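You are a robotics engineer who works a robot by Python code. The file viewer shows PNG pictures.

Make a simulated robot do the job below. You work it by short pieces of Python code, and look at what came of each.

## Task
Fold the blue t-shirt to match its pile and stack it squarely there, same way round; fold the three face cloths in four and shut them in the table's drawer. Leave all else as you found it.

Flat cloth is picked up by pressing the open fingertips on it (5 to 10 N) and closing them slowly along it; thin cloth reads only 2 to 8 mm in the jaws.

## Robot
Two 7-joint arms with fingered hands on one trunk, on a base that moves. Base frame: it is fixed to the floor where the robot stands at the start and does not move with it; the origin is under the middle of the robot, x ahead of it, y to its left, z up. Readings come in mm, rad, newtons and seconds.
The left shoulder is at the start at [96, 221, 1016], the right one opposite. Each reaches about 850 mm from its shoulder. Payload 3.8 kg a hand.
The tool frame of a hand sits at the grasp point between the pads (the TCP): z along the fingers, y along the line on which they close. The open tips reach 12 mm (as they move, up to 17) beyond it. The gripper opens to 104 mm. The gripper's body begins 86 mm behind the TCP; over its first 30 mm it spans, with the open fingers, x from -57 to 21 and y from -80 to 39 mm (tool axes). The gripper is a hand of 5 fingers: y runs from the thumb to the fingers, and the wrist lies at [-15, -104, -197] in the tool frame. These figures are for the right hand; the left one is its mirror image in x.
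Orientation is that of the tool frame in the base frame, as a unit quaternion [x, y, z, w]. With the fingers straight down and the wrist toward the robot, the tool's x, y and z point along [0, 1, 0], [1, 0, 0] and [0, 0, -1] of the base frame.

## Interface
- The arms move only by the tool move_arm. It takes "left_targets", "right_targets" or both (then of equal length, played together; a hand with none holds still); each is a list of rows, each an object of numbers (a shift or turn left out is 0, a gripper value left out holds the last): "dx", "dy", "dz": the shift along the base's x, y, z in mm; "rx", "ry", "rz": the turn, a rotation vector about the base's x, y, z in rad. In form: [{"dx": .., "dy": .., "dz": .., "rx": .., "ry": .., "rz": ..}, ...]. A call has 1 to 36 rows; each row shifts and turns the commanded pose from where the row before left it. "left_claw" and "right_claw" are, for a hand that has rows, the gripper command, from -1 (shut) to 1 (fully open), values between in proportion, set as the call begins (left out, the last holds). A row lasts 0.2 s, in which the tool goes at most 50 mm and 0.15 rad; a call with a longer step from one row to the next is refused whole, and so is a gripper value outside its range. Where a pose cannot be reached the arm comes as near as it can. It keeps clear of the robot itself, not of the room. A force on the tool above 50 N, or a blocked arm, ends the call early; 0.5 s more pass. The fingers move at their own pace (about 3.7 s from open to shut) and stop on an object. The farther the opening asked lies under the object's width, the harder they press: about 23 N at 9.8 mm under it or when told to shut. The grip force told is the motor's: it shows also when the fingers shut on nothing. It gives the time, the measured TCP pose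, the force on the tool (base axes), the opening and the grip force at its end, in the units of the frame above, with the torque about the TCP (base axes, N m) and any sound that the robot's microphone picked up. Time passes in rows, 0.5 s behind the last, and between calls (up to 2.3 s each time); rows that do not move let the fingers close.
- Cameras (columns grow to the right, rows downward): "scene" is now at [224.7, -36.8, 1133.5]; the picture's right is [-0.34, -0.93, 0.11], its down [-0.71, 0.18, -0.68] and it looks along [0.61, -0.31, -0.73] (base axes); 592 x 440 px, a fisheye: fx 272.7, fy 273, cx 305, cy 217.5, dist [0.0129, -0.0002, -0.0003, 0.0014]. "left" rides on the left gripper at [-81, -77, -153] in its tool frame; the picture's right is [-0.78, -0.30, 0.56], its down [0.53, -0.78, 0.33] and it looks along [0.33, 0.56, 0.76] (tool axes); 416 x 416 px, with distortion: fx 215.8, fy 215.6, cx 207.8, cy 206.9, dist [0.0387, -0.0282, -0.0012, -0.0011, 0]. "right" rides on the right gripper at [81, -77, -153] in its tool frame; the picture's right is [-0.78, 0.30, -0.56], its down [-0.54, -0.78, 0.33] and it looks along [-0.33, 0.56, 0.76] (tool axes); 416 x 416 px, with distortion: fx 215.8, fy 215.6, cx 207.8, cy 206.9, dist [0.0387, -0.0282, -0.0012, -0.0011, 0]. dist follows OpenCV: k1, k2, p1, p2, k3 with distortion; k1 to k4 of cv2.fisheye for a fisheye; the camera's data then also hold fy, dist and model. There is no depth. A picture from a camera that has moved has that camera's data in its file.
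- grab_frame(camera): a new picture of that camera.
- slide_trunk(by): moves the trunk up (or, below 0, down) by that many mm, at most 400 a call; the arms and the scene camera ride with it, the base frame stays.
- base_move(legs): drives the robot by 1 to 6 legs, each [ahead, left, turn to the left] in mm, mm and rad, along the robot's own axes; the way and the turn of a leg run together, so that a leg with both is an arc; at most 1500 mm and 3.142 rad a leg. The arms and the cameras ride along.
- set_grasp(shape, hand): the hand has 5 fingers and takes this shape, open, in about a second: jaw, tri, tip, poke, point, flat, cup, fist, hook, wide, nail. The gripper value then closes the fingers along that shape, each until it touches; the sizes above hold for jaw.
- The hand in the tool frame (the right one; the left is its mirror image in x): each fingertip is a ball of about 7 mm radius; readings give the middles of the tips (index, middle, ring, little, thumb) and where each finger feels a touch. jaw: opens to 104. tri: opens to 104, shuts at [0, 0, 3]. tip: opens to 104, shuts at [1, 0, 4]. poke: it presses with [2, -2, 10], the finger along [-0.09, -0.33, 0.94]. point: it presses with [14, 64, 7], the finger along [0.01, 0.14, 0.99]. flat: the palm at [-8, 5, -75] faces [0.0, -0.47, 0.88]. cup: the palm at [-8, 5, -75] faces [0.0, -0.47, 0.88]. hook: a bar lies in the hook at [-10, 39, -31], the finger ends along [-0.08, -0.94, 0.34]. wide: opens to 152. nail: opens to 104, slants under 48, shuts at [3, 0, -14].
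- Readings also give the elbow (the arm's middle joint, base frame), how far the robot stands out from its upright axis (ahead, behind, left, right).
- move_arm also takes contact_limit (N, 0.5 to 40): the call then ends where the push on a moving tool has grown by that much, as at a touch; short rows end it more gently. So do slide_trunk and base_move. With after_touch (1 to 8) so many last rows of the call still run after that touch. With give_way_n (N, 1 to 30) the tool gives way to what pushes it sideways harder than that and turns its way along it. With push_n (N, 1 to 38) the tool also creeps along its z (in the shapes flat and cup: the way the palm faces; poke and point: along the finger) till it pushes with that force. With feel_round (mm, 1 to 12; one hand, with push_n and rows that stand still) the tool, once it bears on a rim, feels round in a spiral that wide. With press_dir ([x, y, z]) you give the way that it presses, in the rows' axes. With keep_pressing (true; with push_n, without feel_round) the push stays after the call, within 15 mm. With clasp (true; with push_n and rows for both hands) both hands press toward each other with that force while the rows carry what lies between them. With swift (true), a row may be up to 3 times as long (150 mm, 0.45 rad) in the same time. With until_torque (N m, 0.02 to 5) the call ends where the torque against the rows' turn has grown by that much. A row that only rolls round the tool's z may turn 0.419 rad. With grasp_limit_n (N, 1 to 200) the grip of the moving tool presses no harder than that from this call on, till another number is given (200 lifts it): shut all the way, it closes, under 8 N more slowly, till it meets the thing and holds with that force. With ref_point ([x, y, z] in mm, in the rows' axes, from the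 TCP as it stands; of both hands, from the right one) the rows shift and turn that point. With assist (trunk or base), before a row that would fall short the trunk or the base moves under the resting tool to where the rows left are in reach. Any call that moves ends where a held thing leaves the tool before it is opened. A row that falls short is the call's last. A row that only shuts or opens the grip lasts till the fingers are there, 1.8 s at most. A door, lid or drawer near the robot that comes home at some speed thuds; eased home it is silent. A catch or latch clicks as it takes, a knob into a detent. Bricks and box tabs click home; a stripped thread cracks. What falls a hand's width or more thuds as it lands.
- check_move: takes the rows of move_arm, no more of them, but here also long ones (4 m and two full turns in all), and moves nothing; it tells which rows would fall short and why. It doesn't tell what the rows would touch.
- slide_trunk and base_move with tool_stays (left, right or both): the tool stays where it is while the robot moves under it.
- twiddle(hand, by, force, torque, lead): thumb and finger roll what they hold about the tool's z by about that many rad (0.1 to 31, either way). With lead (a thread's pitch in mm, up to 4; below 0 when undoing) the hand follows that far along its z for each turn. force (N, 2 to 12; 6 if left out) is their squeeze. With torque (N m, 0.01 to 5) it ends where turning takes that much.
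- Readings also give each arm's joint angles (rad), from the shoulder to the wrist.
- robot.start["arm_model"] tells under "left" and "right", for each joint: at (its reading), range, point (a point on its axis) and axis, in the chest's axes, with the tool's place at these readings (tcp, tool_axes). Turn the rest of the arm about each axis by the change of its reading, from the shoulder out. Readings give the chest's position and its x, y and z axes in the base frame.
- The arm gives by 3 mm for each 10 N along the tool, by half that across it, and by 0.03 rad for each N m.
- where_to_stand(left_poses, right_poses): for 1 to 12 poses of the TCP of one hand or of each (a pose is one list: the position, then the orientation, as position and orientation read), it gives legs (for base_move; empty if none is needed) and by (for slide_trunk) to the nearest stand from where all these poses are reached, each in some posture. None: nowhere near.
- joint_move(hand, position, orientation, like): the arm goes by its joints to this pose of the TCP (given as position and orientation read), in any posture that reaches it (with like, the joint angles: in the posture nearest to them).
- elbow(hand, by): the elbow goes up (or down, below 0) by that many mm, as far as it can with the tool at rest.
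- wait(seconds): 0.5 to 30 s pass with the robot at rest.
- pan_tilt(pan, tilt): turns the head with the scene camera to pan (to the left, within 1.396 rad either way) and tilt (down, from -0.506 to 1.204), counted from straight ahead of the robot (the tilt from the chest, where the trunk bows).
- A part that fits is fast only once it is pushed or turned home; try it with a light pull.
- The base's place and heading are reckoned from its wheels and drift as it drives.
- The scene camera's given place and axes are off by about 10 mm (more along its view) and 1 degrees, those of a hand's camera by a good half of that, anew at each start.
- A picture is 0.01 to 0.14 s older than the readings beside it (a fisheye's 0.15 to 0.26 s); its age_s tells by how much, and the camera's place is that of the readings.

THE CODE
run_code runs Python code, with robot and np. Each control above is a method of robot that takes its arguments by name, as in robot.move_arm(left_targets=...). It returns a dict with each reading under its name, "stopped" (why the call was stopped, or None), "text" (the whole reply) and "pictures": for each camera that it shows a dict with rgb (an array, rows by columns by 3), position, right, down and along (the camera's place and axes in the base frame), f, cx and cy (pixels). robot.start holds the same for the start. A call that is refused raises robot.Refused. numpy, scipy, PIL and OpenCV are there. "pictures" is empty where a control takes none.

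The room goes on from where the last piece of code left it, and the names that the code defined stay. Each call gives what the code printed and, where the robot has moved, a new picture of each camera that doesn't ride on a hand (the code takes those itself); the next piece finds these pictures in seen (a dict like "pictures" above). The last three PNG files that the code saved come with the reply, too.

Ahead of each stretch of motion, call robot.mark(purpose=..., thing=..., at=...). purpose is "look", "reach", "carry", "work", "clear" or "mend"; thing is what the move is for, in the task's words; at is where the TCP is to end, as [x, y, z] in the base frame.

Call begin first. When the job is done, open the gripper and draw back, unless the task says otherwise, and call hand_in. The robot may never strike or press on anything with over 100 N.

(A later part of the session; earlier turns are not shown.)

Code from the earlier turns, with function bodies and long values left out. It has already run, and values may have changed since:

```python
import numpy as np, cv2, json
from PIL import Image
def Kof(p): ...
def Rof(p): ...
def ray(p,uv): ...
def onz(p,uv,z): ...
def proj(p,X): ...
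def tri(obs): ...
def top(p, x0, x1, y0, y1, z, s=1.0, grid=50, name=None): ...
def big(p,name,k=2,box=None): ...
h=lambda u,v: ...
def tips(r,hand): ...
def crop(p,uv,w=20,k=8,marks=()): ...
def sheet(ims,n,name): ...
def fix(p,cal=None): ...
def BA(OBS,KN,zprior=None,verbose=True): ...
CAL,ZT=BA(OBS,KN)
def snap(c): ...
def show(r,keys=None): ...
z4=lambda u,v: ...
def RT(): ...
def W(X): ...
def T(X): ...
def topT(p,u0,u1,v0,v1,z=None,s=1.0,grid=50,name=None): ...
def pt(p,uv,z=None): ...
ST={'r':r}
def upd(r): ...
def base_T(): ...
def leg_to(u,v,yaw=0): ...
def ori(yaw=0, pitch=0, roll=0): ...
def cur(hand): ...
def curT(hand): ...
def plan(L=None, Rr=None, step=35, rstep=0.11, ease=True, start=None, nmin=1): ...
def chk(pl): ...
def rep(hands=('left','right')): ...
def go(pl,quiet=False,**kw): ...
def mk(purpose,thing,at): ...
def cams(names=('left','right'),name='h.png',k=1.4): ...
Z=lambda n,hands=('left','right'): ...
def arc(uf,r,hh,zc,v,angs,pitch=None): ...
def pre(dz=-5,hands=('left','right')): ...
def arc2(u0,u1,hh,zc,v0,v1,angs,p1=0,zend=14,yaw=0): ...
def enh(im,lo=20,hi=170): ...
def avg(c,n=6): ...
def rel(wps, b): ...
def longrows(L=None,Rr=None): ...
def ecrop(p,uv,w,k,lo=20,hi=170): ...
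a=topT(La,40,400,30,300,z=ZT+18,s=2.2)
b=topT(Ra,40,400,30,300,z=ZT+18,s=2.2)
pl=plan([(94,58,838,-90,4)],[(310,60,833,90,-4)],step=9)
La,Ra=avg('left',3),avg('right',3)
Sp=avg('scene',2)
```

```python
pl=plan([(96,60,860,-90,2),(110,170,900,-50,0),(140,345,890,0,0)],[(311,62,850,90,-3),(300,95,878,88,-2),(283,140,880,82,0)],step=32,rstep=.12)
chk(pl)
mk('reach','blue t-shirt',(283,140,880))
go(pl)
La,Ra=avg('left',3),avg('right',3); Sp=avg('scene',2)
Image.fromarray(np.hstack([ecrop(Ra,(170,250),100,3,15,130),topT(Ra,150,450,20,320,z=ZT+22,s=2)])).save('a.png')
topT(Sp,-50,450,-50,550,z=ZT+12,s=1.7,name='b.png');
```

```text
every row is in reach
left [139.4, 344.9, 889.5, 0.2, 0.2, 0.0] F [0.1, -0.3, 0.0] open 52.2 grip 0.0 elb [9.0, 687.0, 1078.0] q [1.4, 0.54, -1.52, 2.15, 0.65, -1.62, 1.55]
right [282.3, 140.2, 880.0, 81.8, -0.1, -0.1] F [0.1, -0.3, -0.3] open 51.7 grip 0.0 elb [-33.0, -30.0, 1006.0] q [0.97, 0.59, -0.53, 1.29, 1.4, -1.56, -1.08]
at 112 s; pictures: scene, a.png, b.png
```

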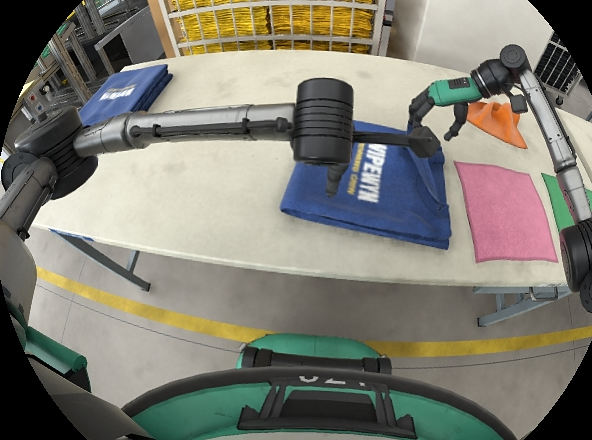

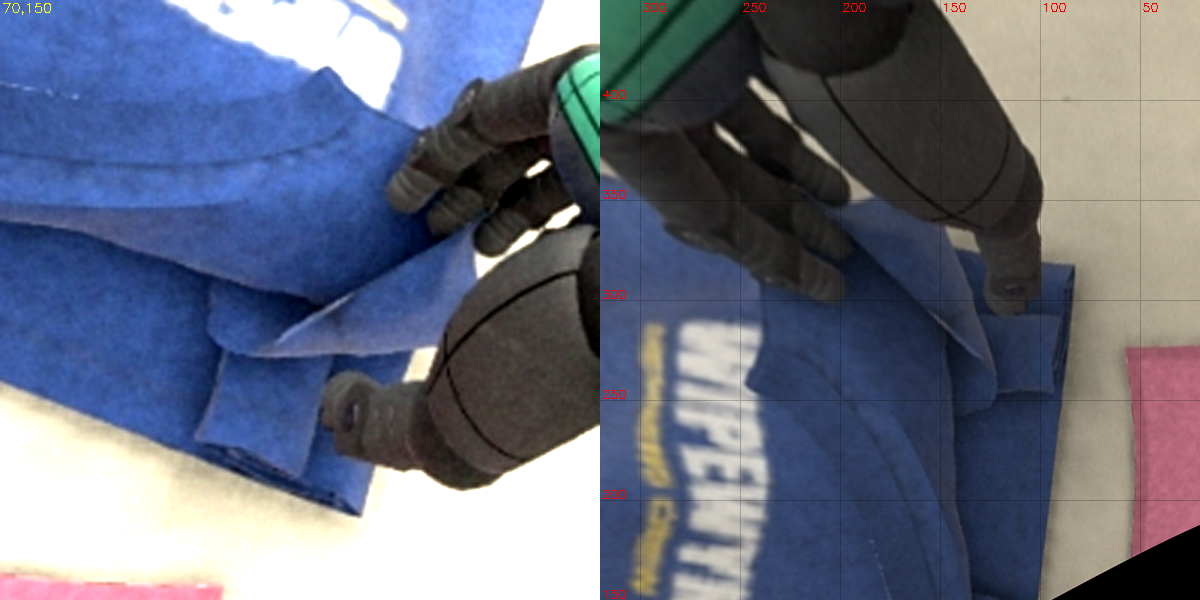

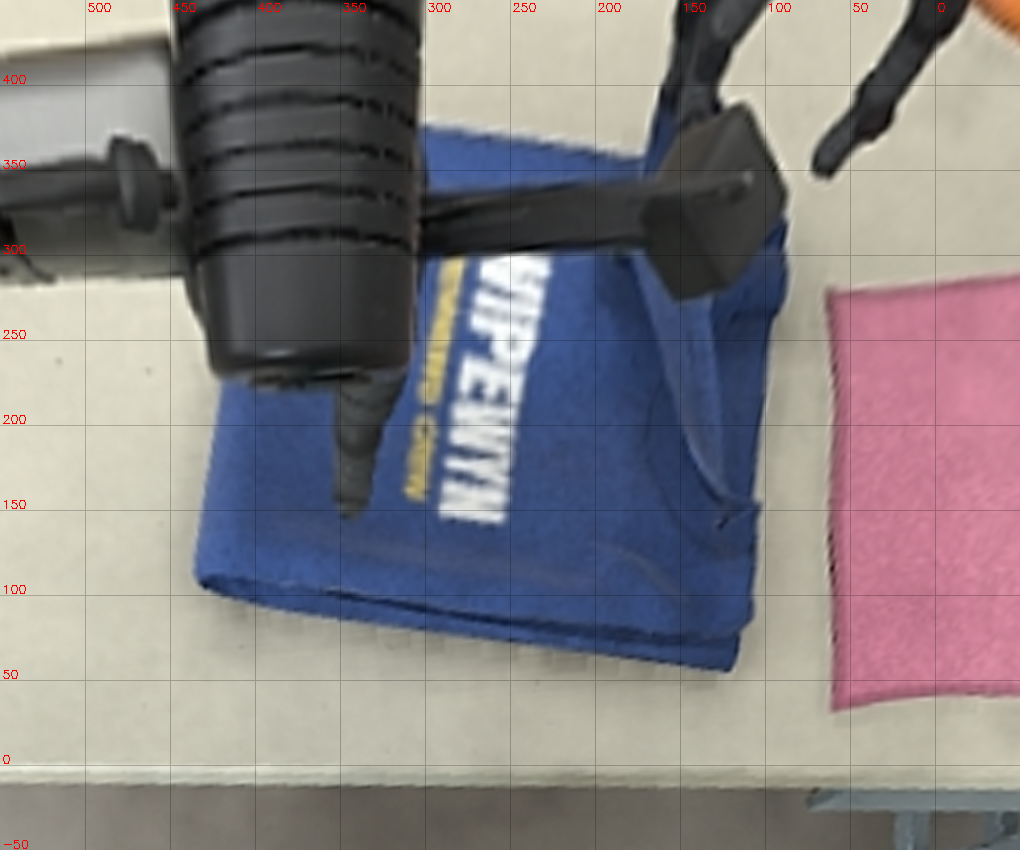

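```python
Sa=avg('scene',6); Ra=avg('right',6)
Image.fromarray(np.hstack([ecrop(Sa,(425,128),30,10,10,170),ecrop(Ra,(222,218),30,10,10,120)])).save('a.png')
print(ST['r']['text'])
big(La,'b.png',2)
```

```text
t: 111.1
left_position: [787.8, 316.7, 889.5]
left_orientation: [0.763, 0.647, 0.001, 0.001]
left_force: [0.0, -0.3, 0.0]
left_moment: [0.03, -0.01, 0.01]
left_opening: 52.2
left_finger_force: 0.0
left_shape: jaw
left_fingertips: [[-6.2, 33.3, 4.3], [10.7, 33.6, 3.9], [28.3, 32.5, 0.6], [42.7, 35.1, -11.7], [-0.2, -33.5, 2.9]]
left_joint angles: [1.4, 0.541, -1.52, 2.15, 0.646, -1.623, 1.552]
left_elbow: [717.0, 676.1, 1078.1]
right_position: [894.5, 91.0, 880.0]
right_orientation: [0.155, 0.988, -0.001, 0.001]
right_force: [0.1, -0.3, -0.3]
right_moment: [0.04, 0.02, 0.01]
right_opening: 51.7
right_finger_force: 0.0
right_shape: jaw
right_fingertips: [[5.7, 33.1, 4.6], [-11.1, 33.5, 4.2], [-27.1, 33.8, 0.9], [-41.3, 35.2, -12.1], [-0.1, -33.8, 3.4]]
right_joint angles: [0.969, 0.59, -0.531, 1.286, 1.395, -1.56, -1.075]
right_elbow: [554.9, -24.0, 1006.1]
left joints allow a turn about the tool's z of: [4.189, -1.571]
right joints allow a turn about the tool's z of: [2.443, -1.047]
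trunk travel left (down, up): [-233.0, 224.0]
robot x, y, heading: [365.5, 380.9, -0.156]
stands out: [630.0, 370.0, 400.0, 440.0]
chest position: [373.4, 380.1, 1160.2]
chest axes: [[0.9791, -0.1549, -0.1321], [0.1562, 0.9877, 0.0], [0.1304, -0.0206, 0.9912]]
head pan, tilt: [0.099, 0.92]
at 112 s; pictures: a.png, b.png
```

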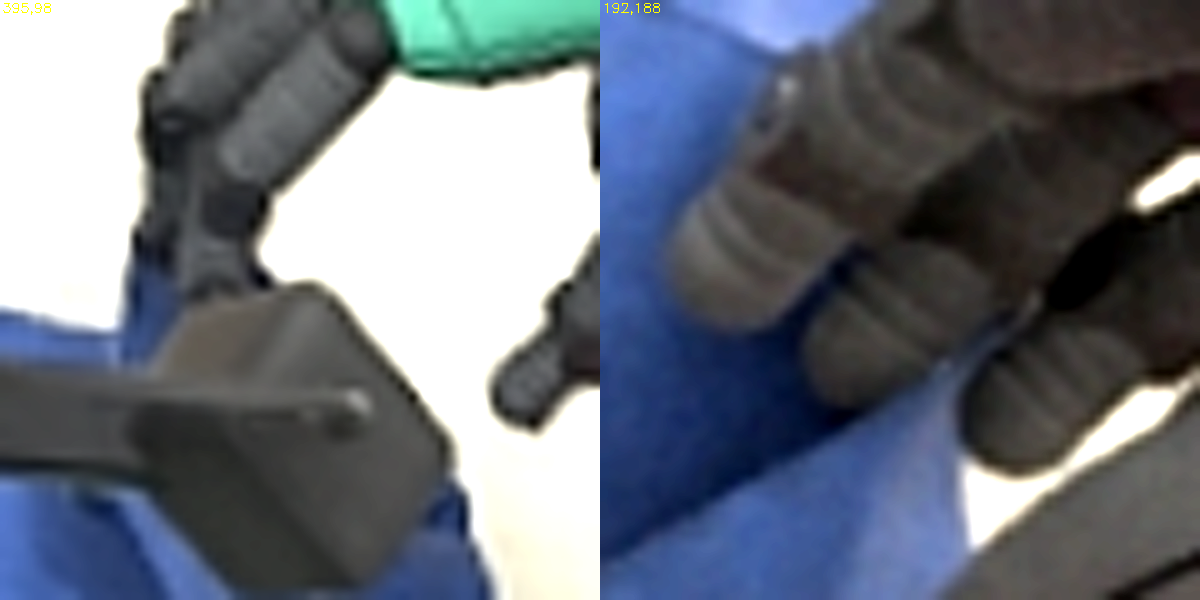

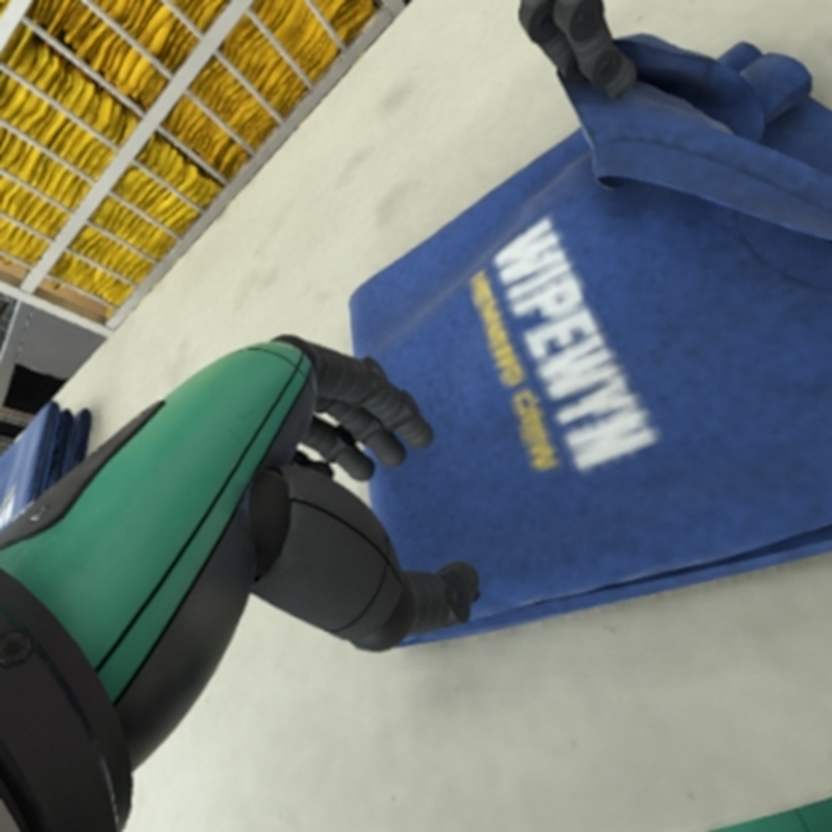

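```python
pl=plan([(215,295,885,-5,0),(243,272,846,-6,0)],[(298,110,862,74,12),(304,90,838,68,22)],step=20)
chk(pl)
mk('mend','blue t-shirt',(304,90,838))
go(pl,left_claw=1,right_claw=-0.55)
r=go(Z(9,['left']),push_n=6)
La,Ra=cams(); Sp=avg('scene',2)
topT(Sp,-50,450,-50,550,z=ZT+12,s=1.7,name='b.png');
```

```text
every row is in reach
left [243.1, 272.3, 846.7, -6.1, 0.1, 0.2] F [0.2, -0.1, -0.1] open 101.9 grip 0.0 elb [33.0, 608.0, 1065.0] q [1.39, 0.26, -1.53, 1.59, 0.64, -1.33, 1.31]
right [303.8, 89.4, 837.9, 68.2, 22.0, -0.0] F [-0.5, -0.3, -0.8] open 21.8 grip 0.1 elb [-74.0, -42.0, 970.0] q [0.74, 0.61, -0.25, 1.13, 1.63, -1.34, -1.3]
left [243.3, 271.9, 825.3, -6.1, 0.3, 0.2] F [-0.0, -0.3, 2.0] open 101.9 grip 0.1 elb [29.0, 606.0, 1055.0] q [1.35, 0.25, -1.55, 1.56, 0.6, -1.3, 1.32]
at 120 s; pictures: scene, h.png, b.png
```

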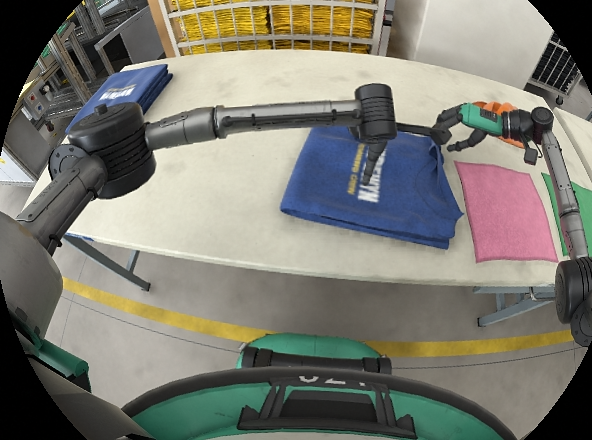

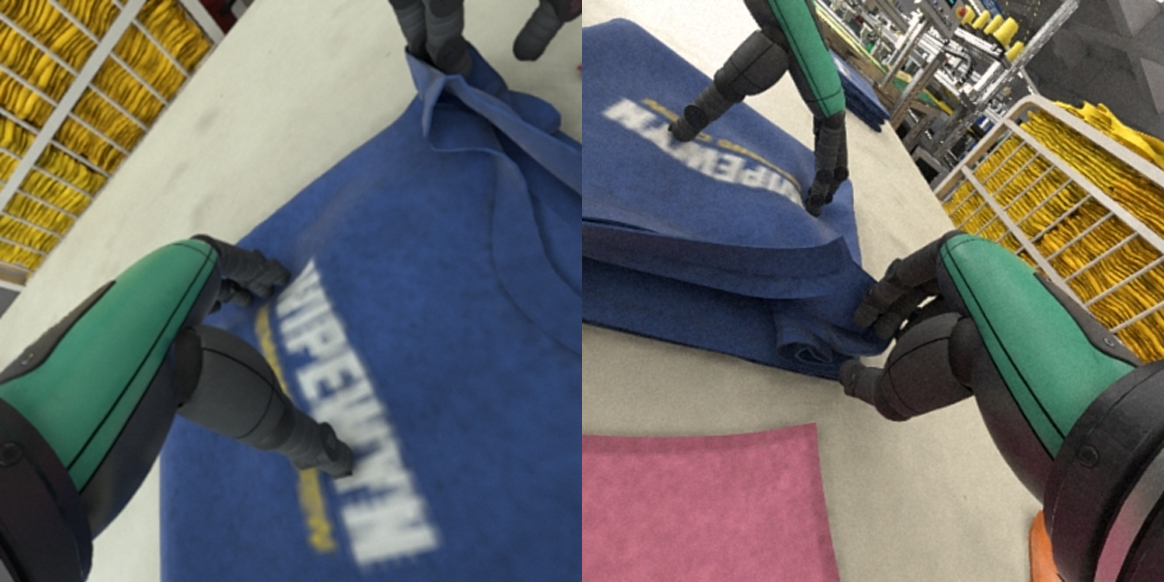

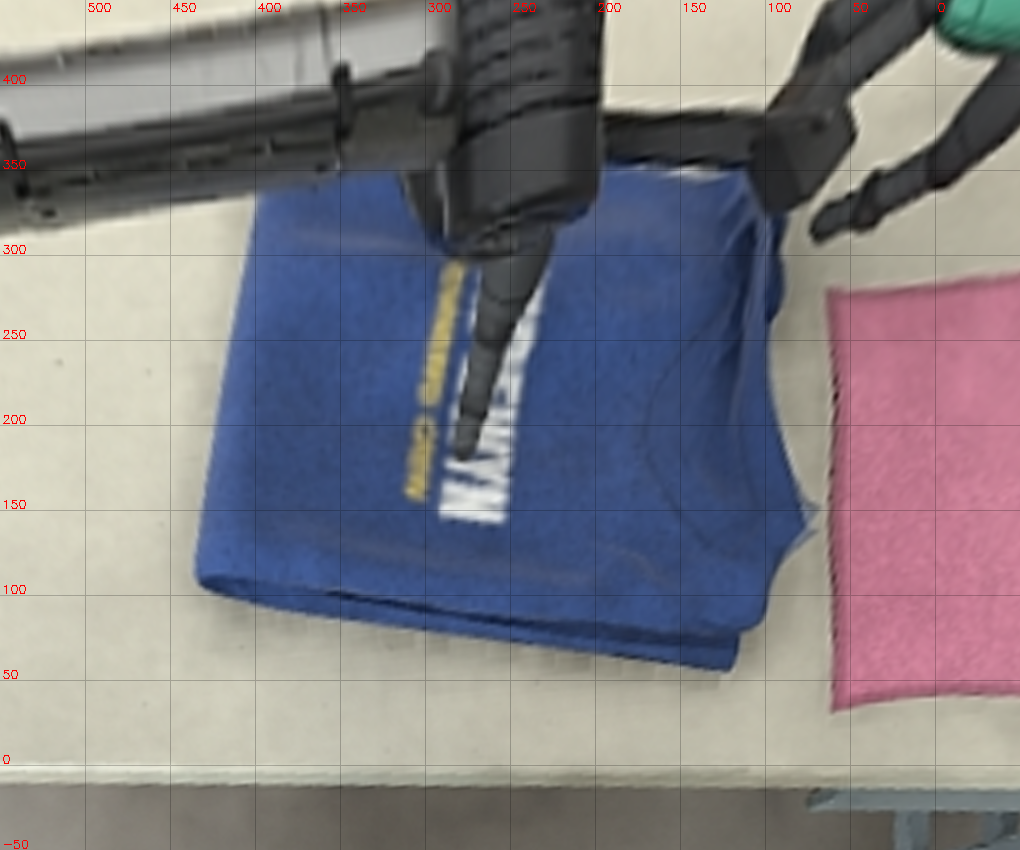

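```python
r=go(Z(5,['left']),push_n=8,keep_pressing=True)
pl=plan(None,[(295,40,842,68,22)],step=6,ease=False)
chk(pl)
mk('mend','blue t-shirt',(295,40,842))
r=go(pl,contact_limit=7); rep(['left'])
La,Ra=cams(); Sp=avg('scene',2)
topT(Sp,-50,450,-50,550,z=ZT+12,s=1.7,name='b.png');
```

```text
left [243.3, 271.4, 822.6, -6.0, 0.8, 0.1] F [0.1, 0.3, 6.4] open 101.2 grip 0.1 elb [28.0, 605.0, 1053.0] q [1.35, 0.25, -1.56, 1.56, 0.58, -1.3, 1.32]
every row is in reach
right [295.1, 39.6, 842.3, 68.2, 22.0, -0.0] F [-0.4, -0.1, -0.9] open 21.8 grip 0.1 elb [-75.0, -55.0, 981.0] q [0.76, 0.66, -0.21, 1.05, 1.66, -1.42, -1.38]
left [244.0, 271.4, 821.7, -6.0, 0.9, 0.0] F [-0.3, 0.1, 8.0] open 100.7 grip 0.0 elb [29.0, 605.0, 1052.0] q [1.34, 0.25, -1.56, 1.56, 0.58, -1.29, 1.33]
at 127 s; pictures: scene, h.png, b.png
```

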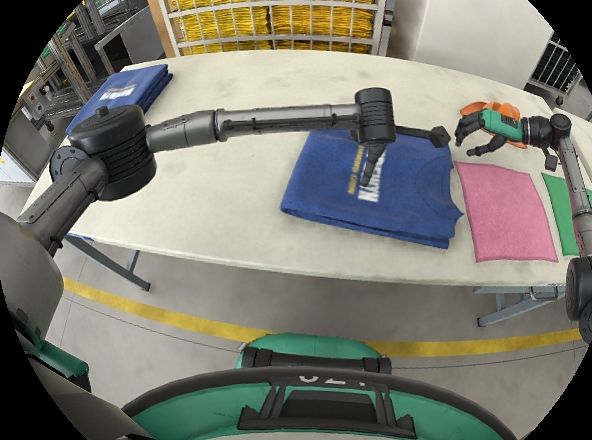

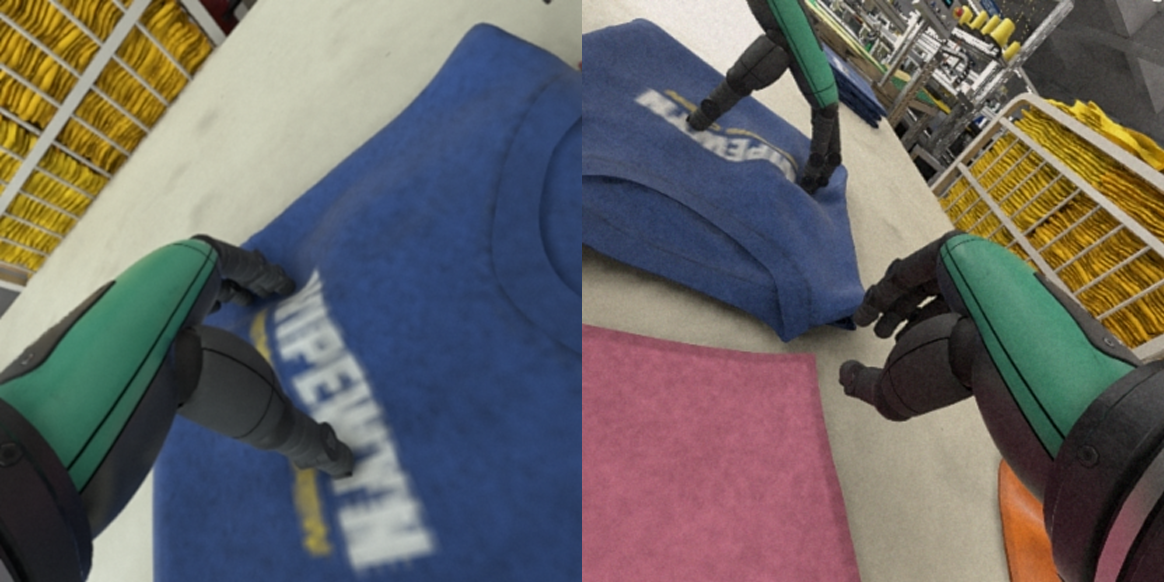

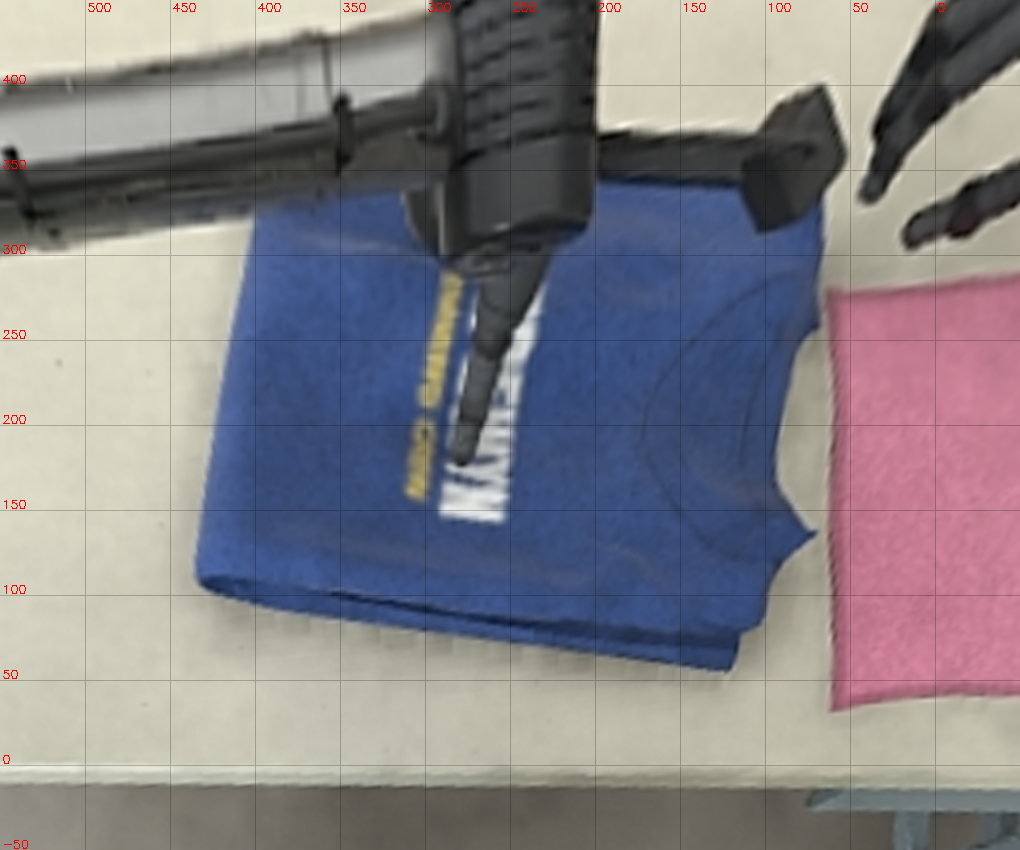

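```python
pl=plan([(244,320,821.7,-18,0.9),(236,385,821.7,-48,0.9)],None,step=13,rstep=.075)
chk(pl)
mk('carry','blue t-shirt',(236,385,822))
r=go(pl,push_n=4)
Sp=avg('scene',2); La,Ra=cams()
topT(Sp,-100,500,0,750,z=ZT+12,s=1.4,name='b.png');
```

```text
every row is in reach
left [236.0, 384.7, 823.3, -47.9, 0.5, 0.2] F [0.9, -1.4, 3.7] open 95.5 grip 0.0 elb [-18.0, 733.0, 1081.0] q [1.39, 0.72, -1.57, 1.73, 1.14, -0.77, 0.26]
at 133 s; pictures: scene, h.png, b.png
```

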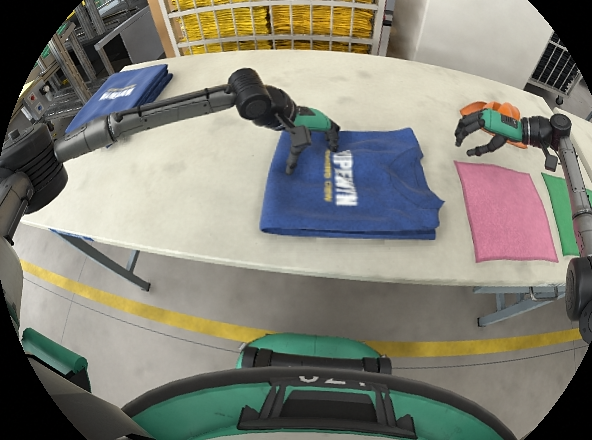

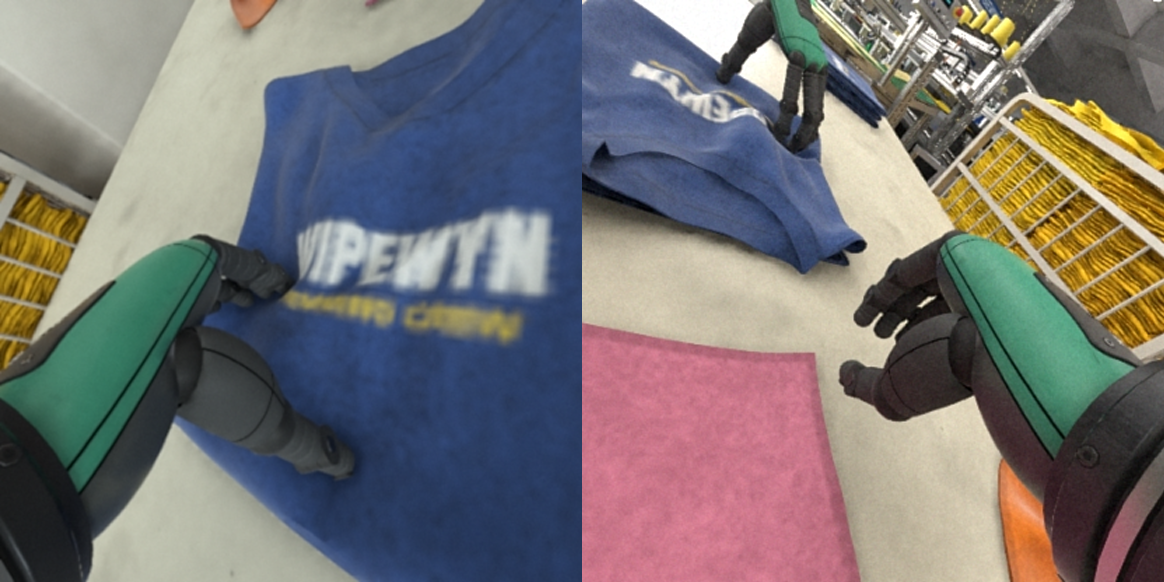

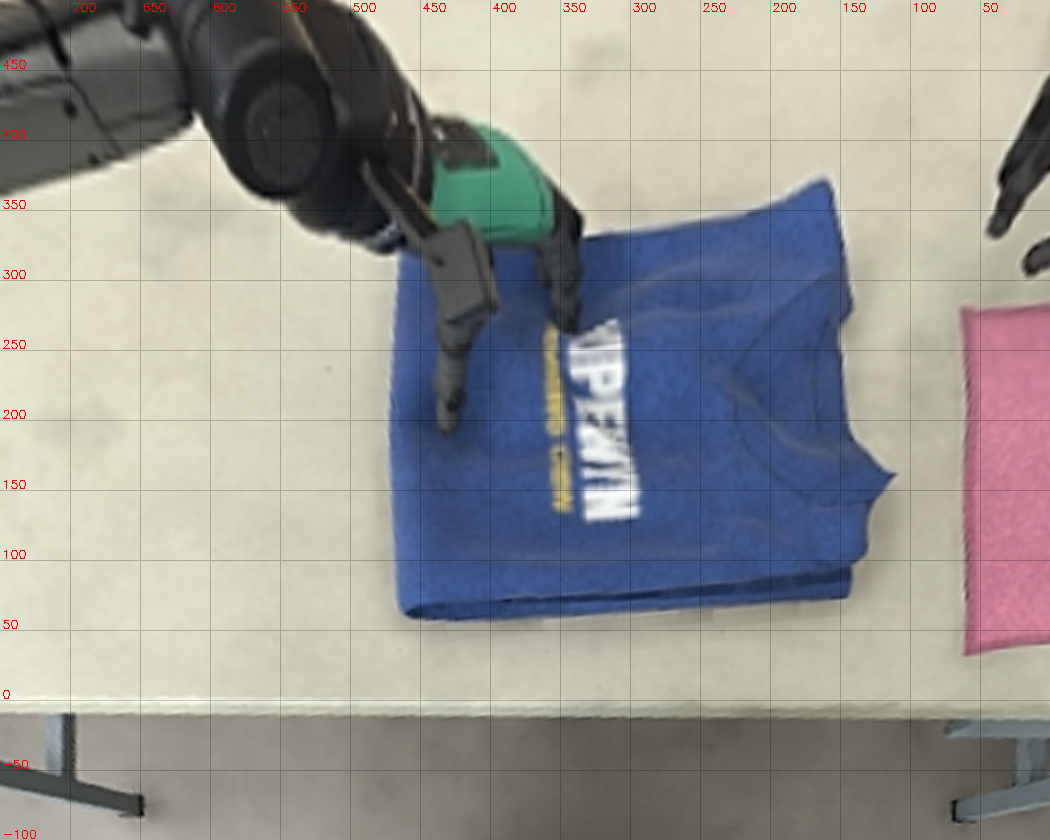

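```python
def rigid(c0,c1,ang,pts,fr):
    out=[[] for _ in pts]
    for f,g in fr:
        c=np.array(c0)+(np.array(c1)-c0)*g; a=np.radians(ang*f); M=np.array([[np.cos(a),-np.sin(a)],[np.sin(a),np.cos(a)]])
        for o,p in zip(out,pts):
            q=c+M@(np.array(p[:2])-c0); o.append((q[0],q[1],p[2],p[3]+ang*f,p[4] if len(p)>4 else 0))
    return out
fr=[(f,np.array([f**2.5,min(1,f*1.3)])) for f in np.linspace(0.125,1,8)]
Lw,Rw=rigid((203,305),(103,385),-92,[(150,420,822,0),(255,245,818,115)],fr)
print(np.round(Lw),np.round(Rw))
chk(longrows([(236,385,850,-48),(150,420,850,0),(150,420,822,0)]+Lw,[(295,50,875,70,18),(255,245,850,115),(255,245,818,115)]+Rw));
```

```text
[[173. 441. 822. -12.   0.]
 [196. 458. 822. -23.   0.]
 [216. 469. 822. -34.   0.]
 [231. 475. 822. -46.   0.]
 [241. 476. 822. -58.   0.]
 [243. 474. 822. -69.   0.]
 [236. 456. 822. -80.   0.]
 [220. 434. 822. -92.   0.]] [[241. 249. 818. 104.   0.]
 [224. 255. 818.  92.   0.]
 [203. 265. 818.  80.   0.]
 [178. 278. 818.  69.   0.]
 [149. 294. 818.  58.   0.]
 [117. 313. 818.  46.   0.]
 [ 81. 324. 818.  34.   0.]
 [ 41. 335. 818.  23.   0.]]
every row is in reach
at 136 s; pictures: scene
```

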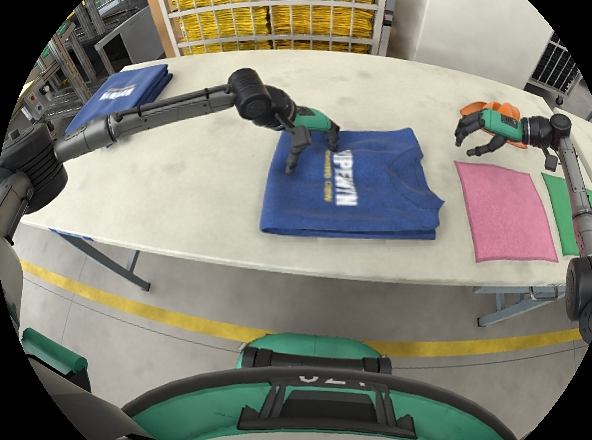

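```python
pl=plan([(236,385,856,-47),(190,404,868,-22),(150,420,846,0)],[(296,48,872,70,18),(275,150,885,95,6),(255,245,846,115)],step=26,rstep=.1,start=dict(left=curT('left')+[0,0,-3,0,0,0]))
chk(pl)
mk('reach','blue t-shirt',(150,420,846))
go(pl,left_claw=-0.72,right_claw=-0.72)
Sp=avg('scene',2); La,Ra=cams()
topT(Sp,-100,500,0,750,z=ZT+12,s=1.4,name='b.png');
```

```text
every row is in reach
left [149.1, 420.1, 845.9, -0.4, -0.5, -0.0] F [0.2, -0.4, 0.2] open 14.1 grip 0.0 elb [-39.0, 753.0, 1070.0] q [1.31, 0.81, -1.54, 2.21, 0.56, -1.42, 1.45]
right [255.2, 244.8, 845.7, 114.7, 0.1, -0.0] F [-0.2, -0.2, 0.0] open 15.5 grip 0.0 elb [5.0, 43.0, 1008.0] q [1.08, 0.33, -0.7, 1.08, 1.4, -1.72, -1.48]
at 142 s; pictures: scene, h.png, b.png
```

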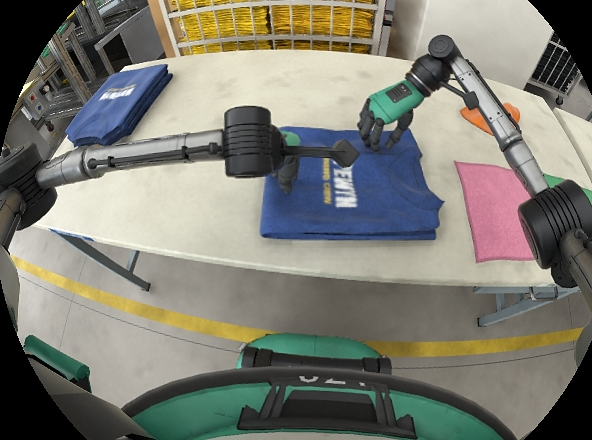

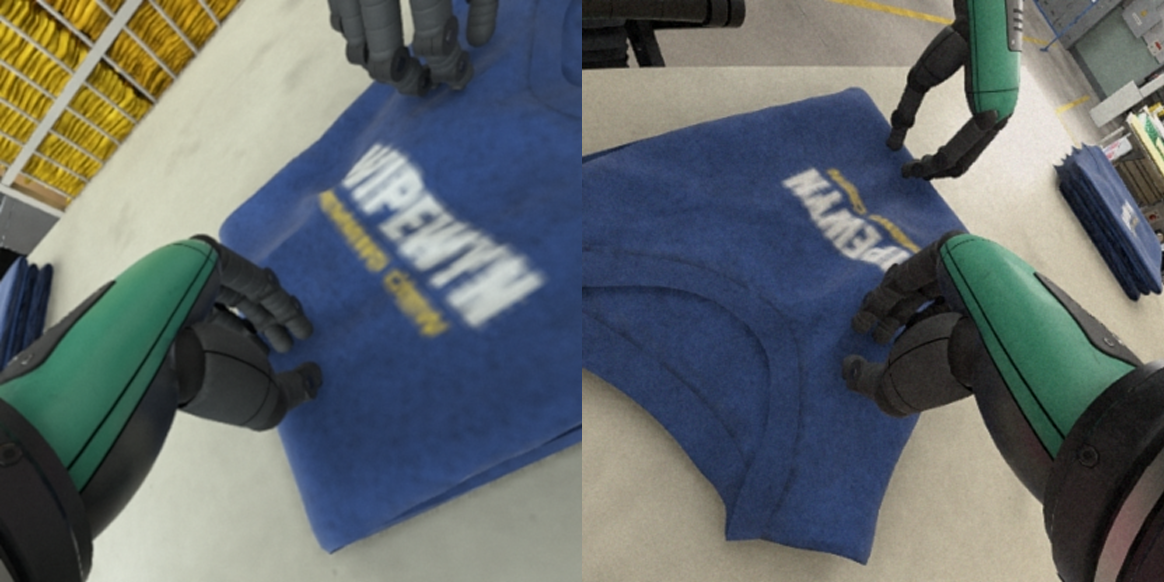

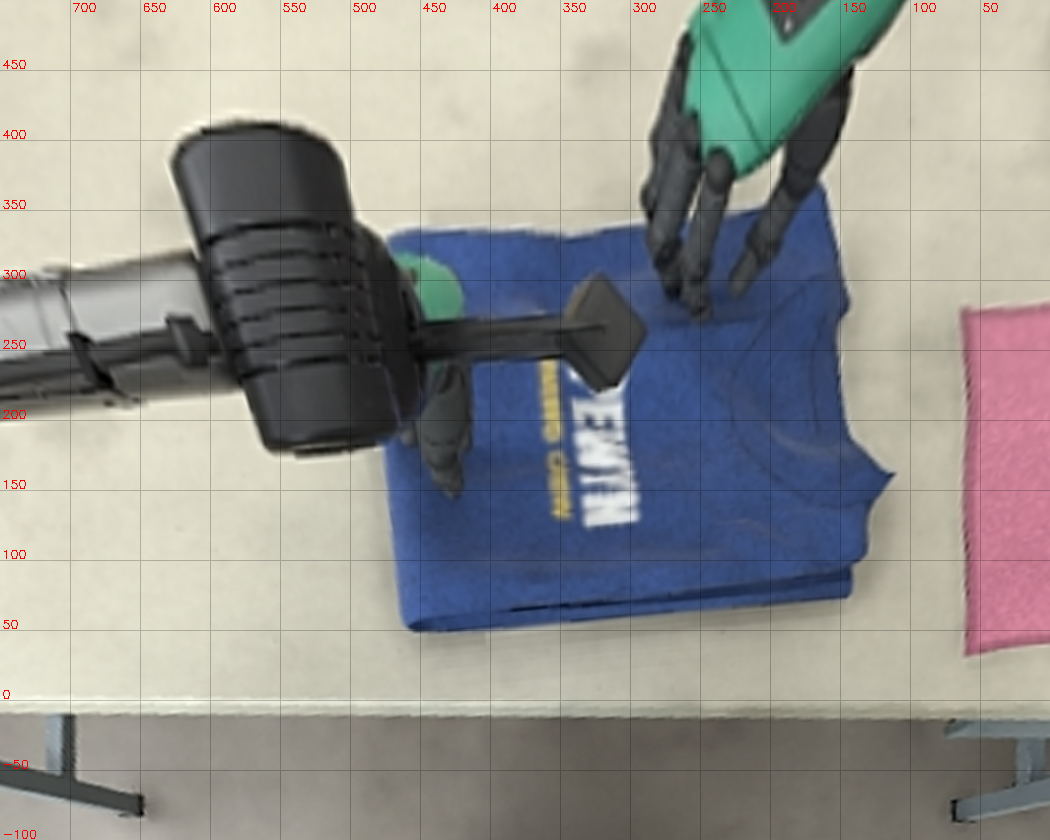

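```python
mk('reach','blue t-shirt',(150,420,822))
go(plan([(150,420,830,0)],[(255,245,828,115)],step=10),quiet=True)
go(Z(6),push_n=4)
zl,zr=curT('left')[2],curT('right')[2]
Lw,Rw=rigid((200,305),(103,385),-93,[(150,420,zl,0),(255,245,zr,115)],fr)
pl=plan(Lw[:4],Rw[:4],step=14,rstep=.075)
mk('carry','blue t-shirt',Lw[3])
go(pl,push_n=4)
Sp=avg('scene',2); La,Ra=cams()
topT(Sp,-100,500,0,750,z=ZT+12,s=1.4,name='b.png');
```

```text
left [150.0, 421.1, 822.7, -0.0, -0.1, 0.1] F [0.1, -0.2, 2.0] open 12.7 grip 0.0 elb [-40.0, 751.0, 1063.0] q [1.29, 0.8, -1.59, 2.18, 0.5, -1.39, 1.48]
right [255.4, 245.5, 821.7, 115.3, -0.3, 0.0] F [0.1, 0.1, 1.7] open 14.3 grip 0.1 elb [3.0, 48.0, 1002.0] q [1.06, 0.32, -0.72, 1.03, 1.38, -1.69, -1.53]
left [231.8, 472.1, 822.1, -46.4, 0.1, -0.1] F [-1.2, -0.7, 3.4] open 16.8 grip 0.0 elb [-58.0, 781.0, 1100.0] q [1.43, 0.95, -1.62, 1.79, 1.31, -0.7, 0.08]
right [177.6, 275.4, 819.0, 68.3, 0.3, -0.3] F [1.3, -1.0, 4.0] open 15.4 grip 0.1 elb [-102.0, -21.0, 935.0] q [0.59, 0.56, -0.6, 1.87, 1.03, -1.3, -0.47]
at 152 s; pictures: scene, h.png, b.png
```

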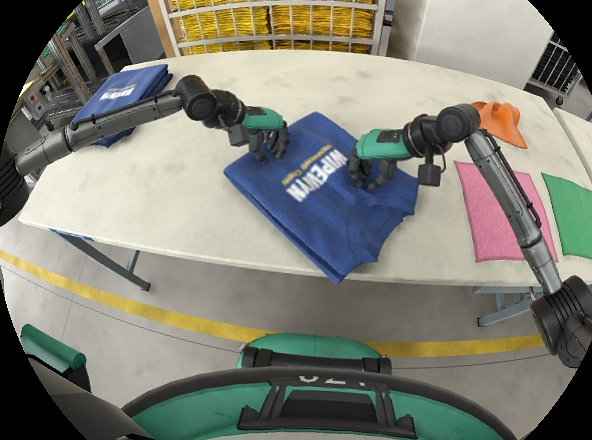

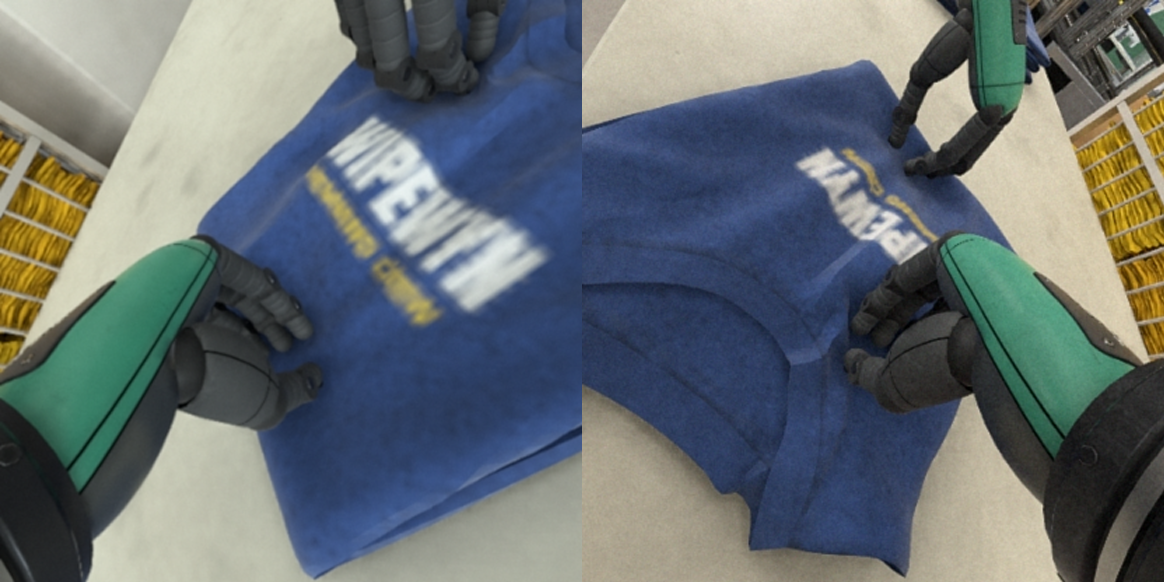

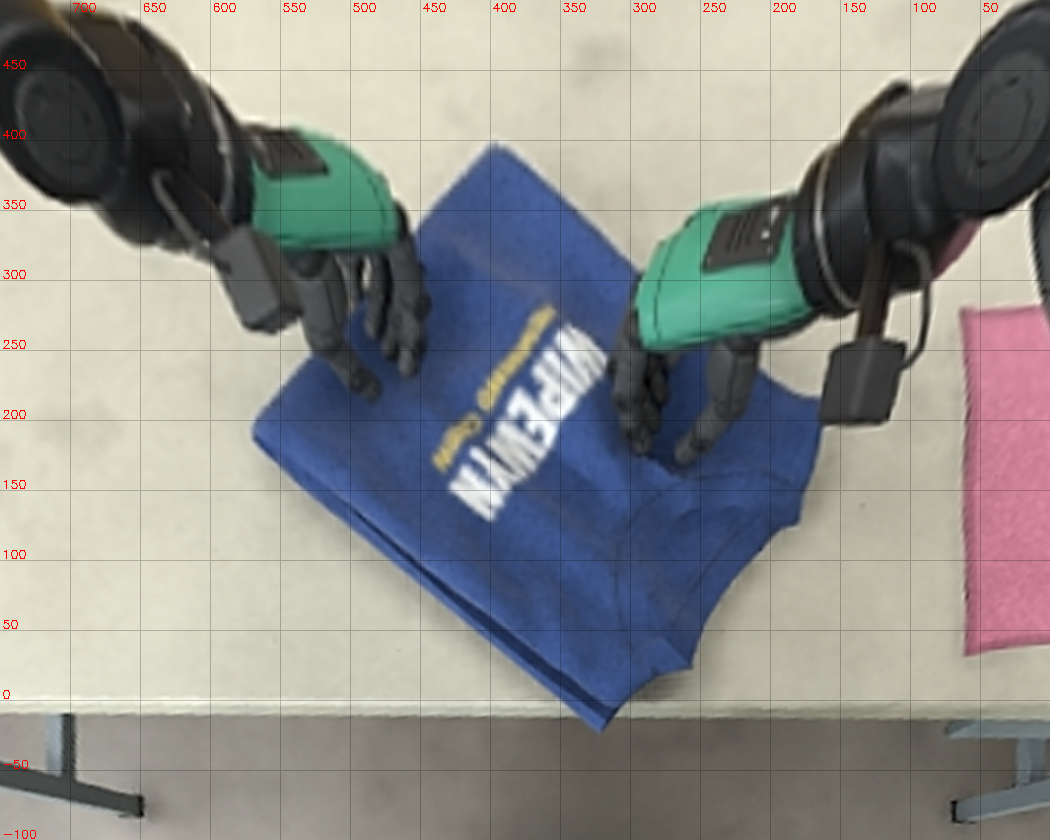

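```python
zl,zr=curT('left')[2],curT('right')[2]
Lw,Rw=rigid((200,305),(103,385),-95,[(150,420,zl,0),(255,245,zr,115)],fr)
pl=plan(Lw[4:],Rw[4:],step=14,rstep=.075)
chk(pl)
mk('carry','blue t-shirt',Lw[-1])
go(pl,push_n=4)
Sp=avg('scene',2); La,Ra=cams()
topT(Sp,-150,450,0,750,z=ZT+12,s=1.4,name='b.png');
```

```text
every row is in reach
left [223.0, 425.2, 822.1, -95.2, -0.1, 0.1] F [0.7, 0.7, 3.5] open 13.8 grip 0.0 elb [-13.0, 723.0, 1074.0] q [1.35, 0.68, -1.45, 1.42, 1.89, -1.08, -1.12]
right [37.9, 335.4, 820.2, 20.0, 0.4, 0.3] F [1.9, 0.0, 4.0] open 11.1 grip 1.1 elb [-203.0, 24.0, 878.0] q [0.18, 0.4, -0.87, 2.4, -0.07, -1.58, 0.62]
at 159 s; pictures: scene, h.png, b.png
```

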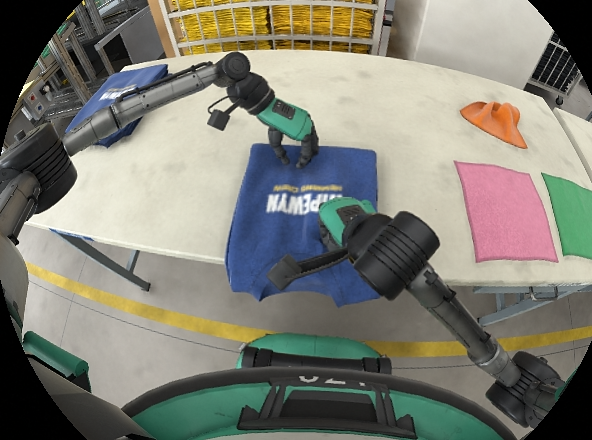

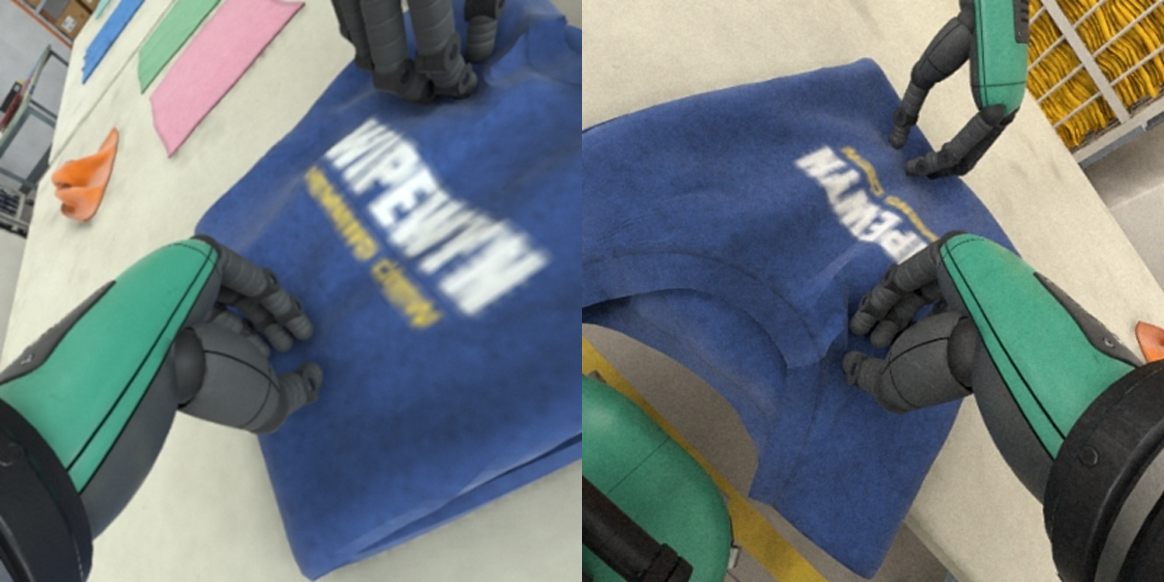

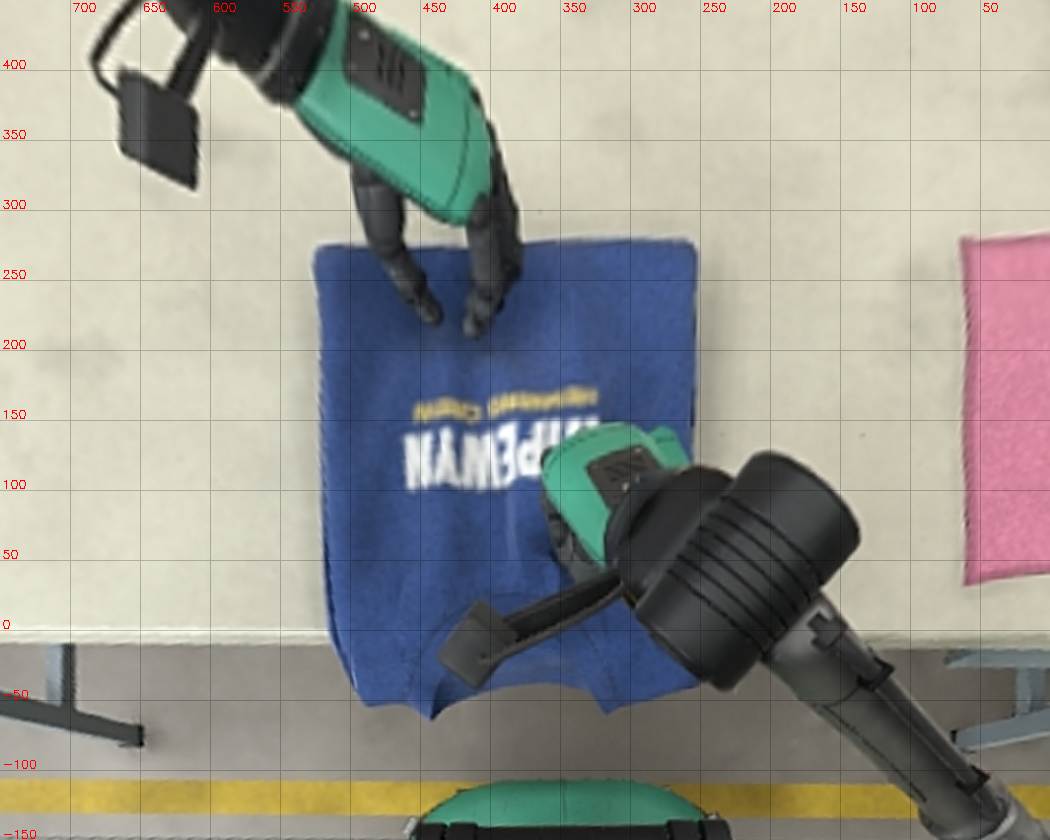

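```python
b3=(-492,386,0)
L1=[(223,426,858,-93,0),(200,470,905,-55,22)]; R1=[(42,333,856,20,0),(115,262,905,18,22)]
L2=[(-90,500,860,-25,55),(-120,515,808,-15,80),(-22,490,808,-15,80)]; R2=[(-100,258,860,15,55),(-120,252,803,15,80),(-22,278,803,15,80)]
L3=[(-10,490,870,-15,78),(60,490,1000,-15,72),(200,490,1185,-15,70)]; R3=[(a[0],278,a[2]-5,15,a[4]) for a in L3]
chk(longrows(L1+rel(L2+L3,b3),R1+rel(R2+R3,b3)))
b4=(-215,1055,0)
L4=[(590,1161,1185,-15,70),(590,1161,1140,-15,70),(450,1161,1000,-15,58),(325,1161,872,-15,45),(260,1161,875,-15,45)];R4=[(a[0],949,a[2]-5,15,a[4]) for a in L4]
chk(longrows(L1+rel(L2+L3,b3)+rel(L4,b4),R1+rel(R2+R3,b3)+rel(R4,b4)));
```

```text
left hand would fall short: row 4 (row 4: the arm would meet the robot's body; short by 7.0 mm and 0.052 rad; another posture of the arm reaches the last pose; with assist the robot looks for a place from which the rows are in reach)
right hand would fall short: row 2, 3, 4 (row 2: joint 4 at its end (1 is at the shoulder); short by 65.0 mm and 0.227 rad; another posture of the arm reaches the last pose; with assist the robot looks for a place from which the rows are in reach)
left hand would fall short: row 4 (row 4: the arm would meet the robot's body; short by 7.0 mm and 0.052 rad; another posture of the arm reaches the last pose; with assist the robot looks for a place from which the rows are in reach)
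right hand would fall short: row 2, 3, 4 (row 2: joint 4 at its end (1 is at the shoulder); short by 65.0 mm and 0.227 rad; another posture of the arm reaches the last pose; with assist the robot looks for a place from which the rows are in reach)
at 159 s; pictures: scene
```

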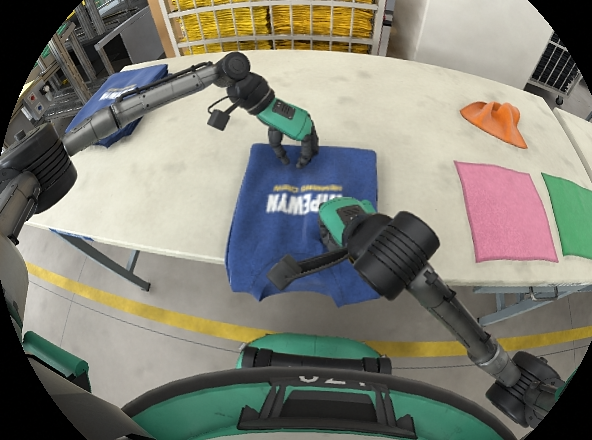

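```python
b3=(-560,386,0)
L1=[(223,426,858,-93,0),(215,490,895,-50,20)]; R1=[(46,333,856,20,0),(205,255,890,18,20)]
L2=[(-85,505,860,-25,55),(-105,512,808,-15,80),(-22,490,808,-15,80)]; R2=[(-88,256,858,15,55),(-105,256,803,15,80),(-22,278,803,15,80)]
L3=[(-10,490,870,-15,78),(60,490,1000,-15,72),(170,490,1185,-15,70)]; R3=[(a[0],278,a[2]-5,15,a[4]) for a in L3]
chk(longrows(L1+rel(L2+L3,b3)+rel(L4,b4),R1+rel(R2+R3,b3)+rel(R4,b4)));
```

```text
every row is in reach
at 159 s; pictures: scene
```

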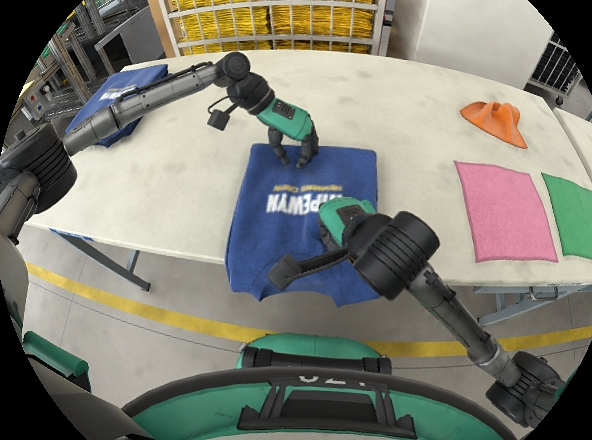

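```python
pl=plan(L1,R1,step=30,rstep=.12,start=pre(-3))
mk('clear','blue t-shirt',L1[-1])
go(pl,left_claw=0.6,right_claw=0.6)
Sp=avg('scene',2); La,Ra=cams()
topT(Sp,-150,450,0,750,z=ZT+12,s=1.4,name='b.png');
```

```text
left [214.5, 489.6, 895.8, -49.8, 20.0, -0.3] F [-0.1, -0.1, 0.2] open 83.0 grip 0.0 elb [-133.0, 827.0, 1108.0] q [1.27, 1.24, -1.41, 2.0, 1.57, -0.42, -0.27]
right [205.1, 255.2, 890.2, 18.2, 19.3, 0.1] F [-0.9, 0.1, 0.2] open 85.6 grip 0.1 elb [-168.0, -6.0, 898.0] q [0.29, 0.48, -0.46, 2.26, 0.18, -1.2, 0.42]
at 162 s; pictures: scene, h.png, b.png
```

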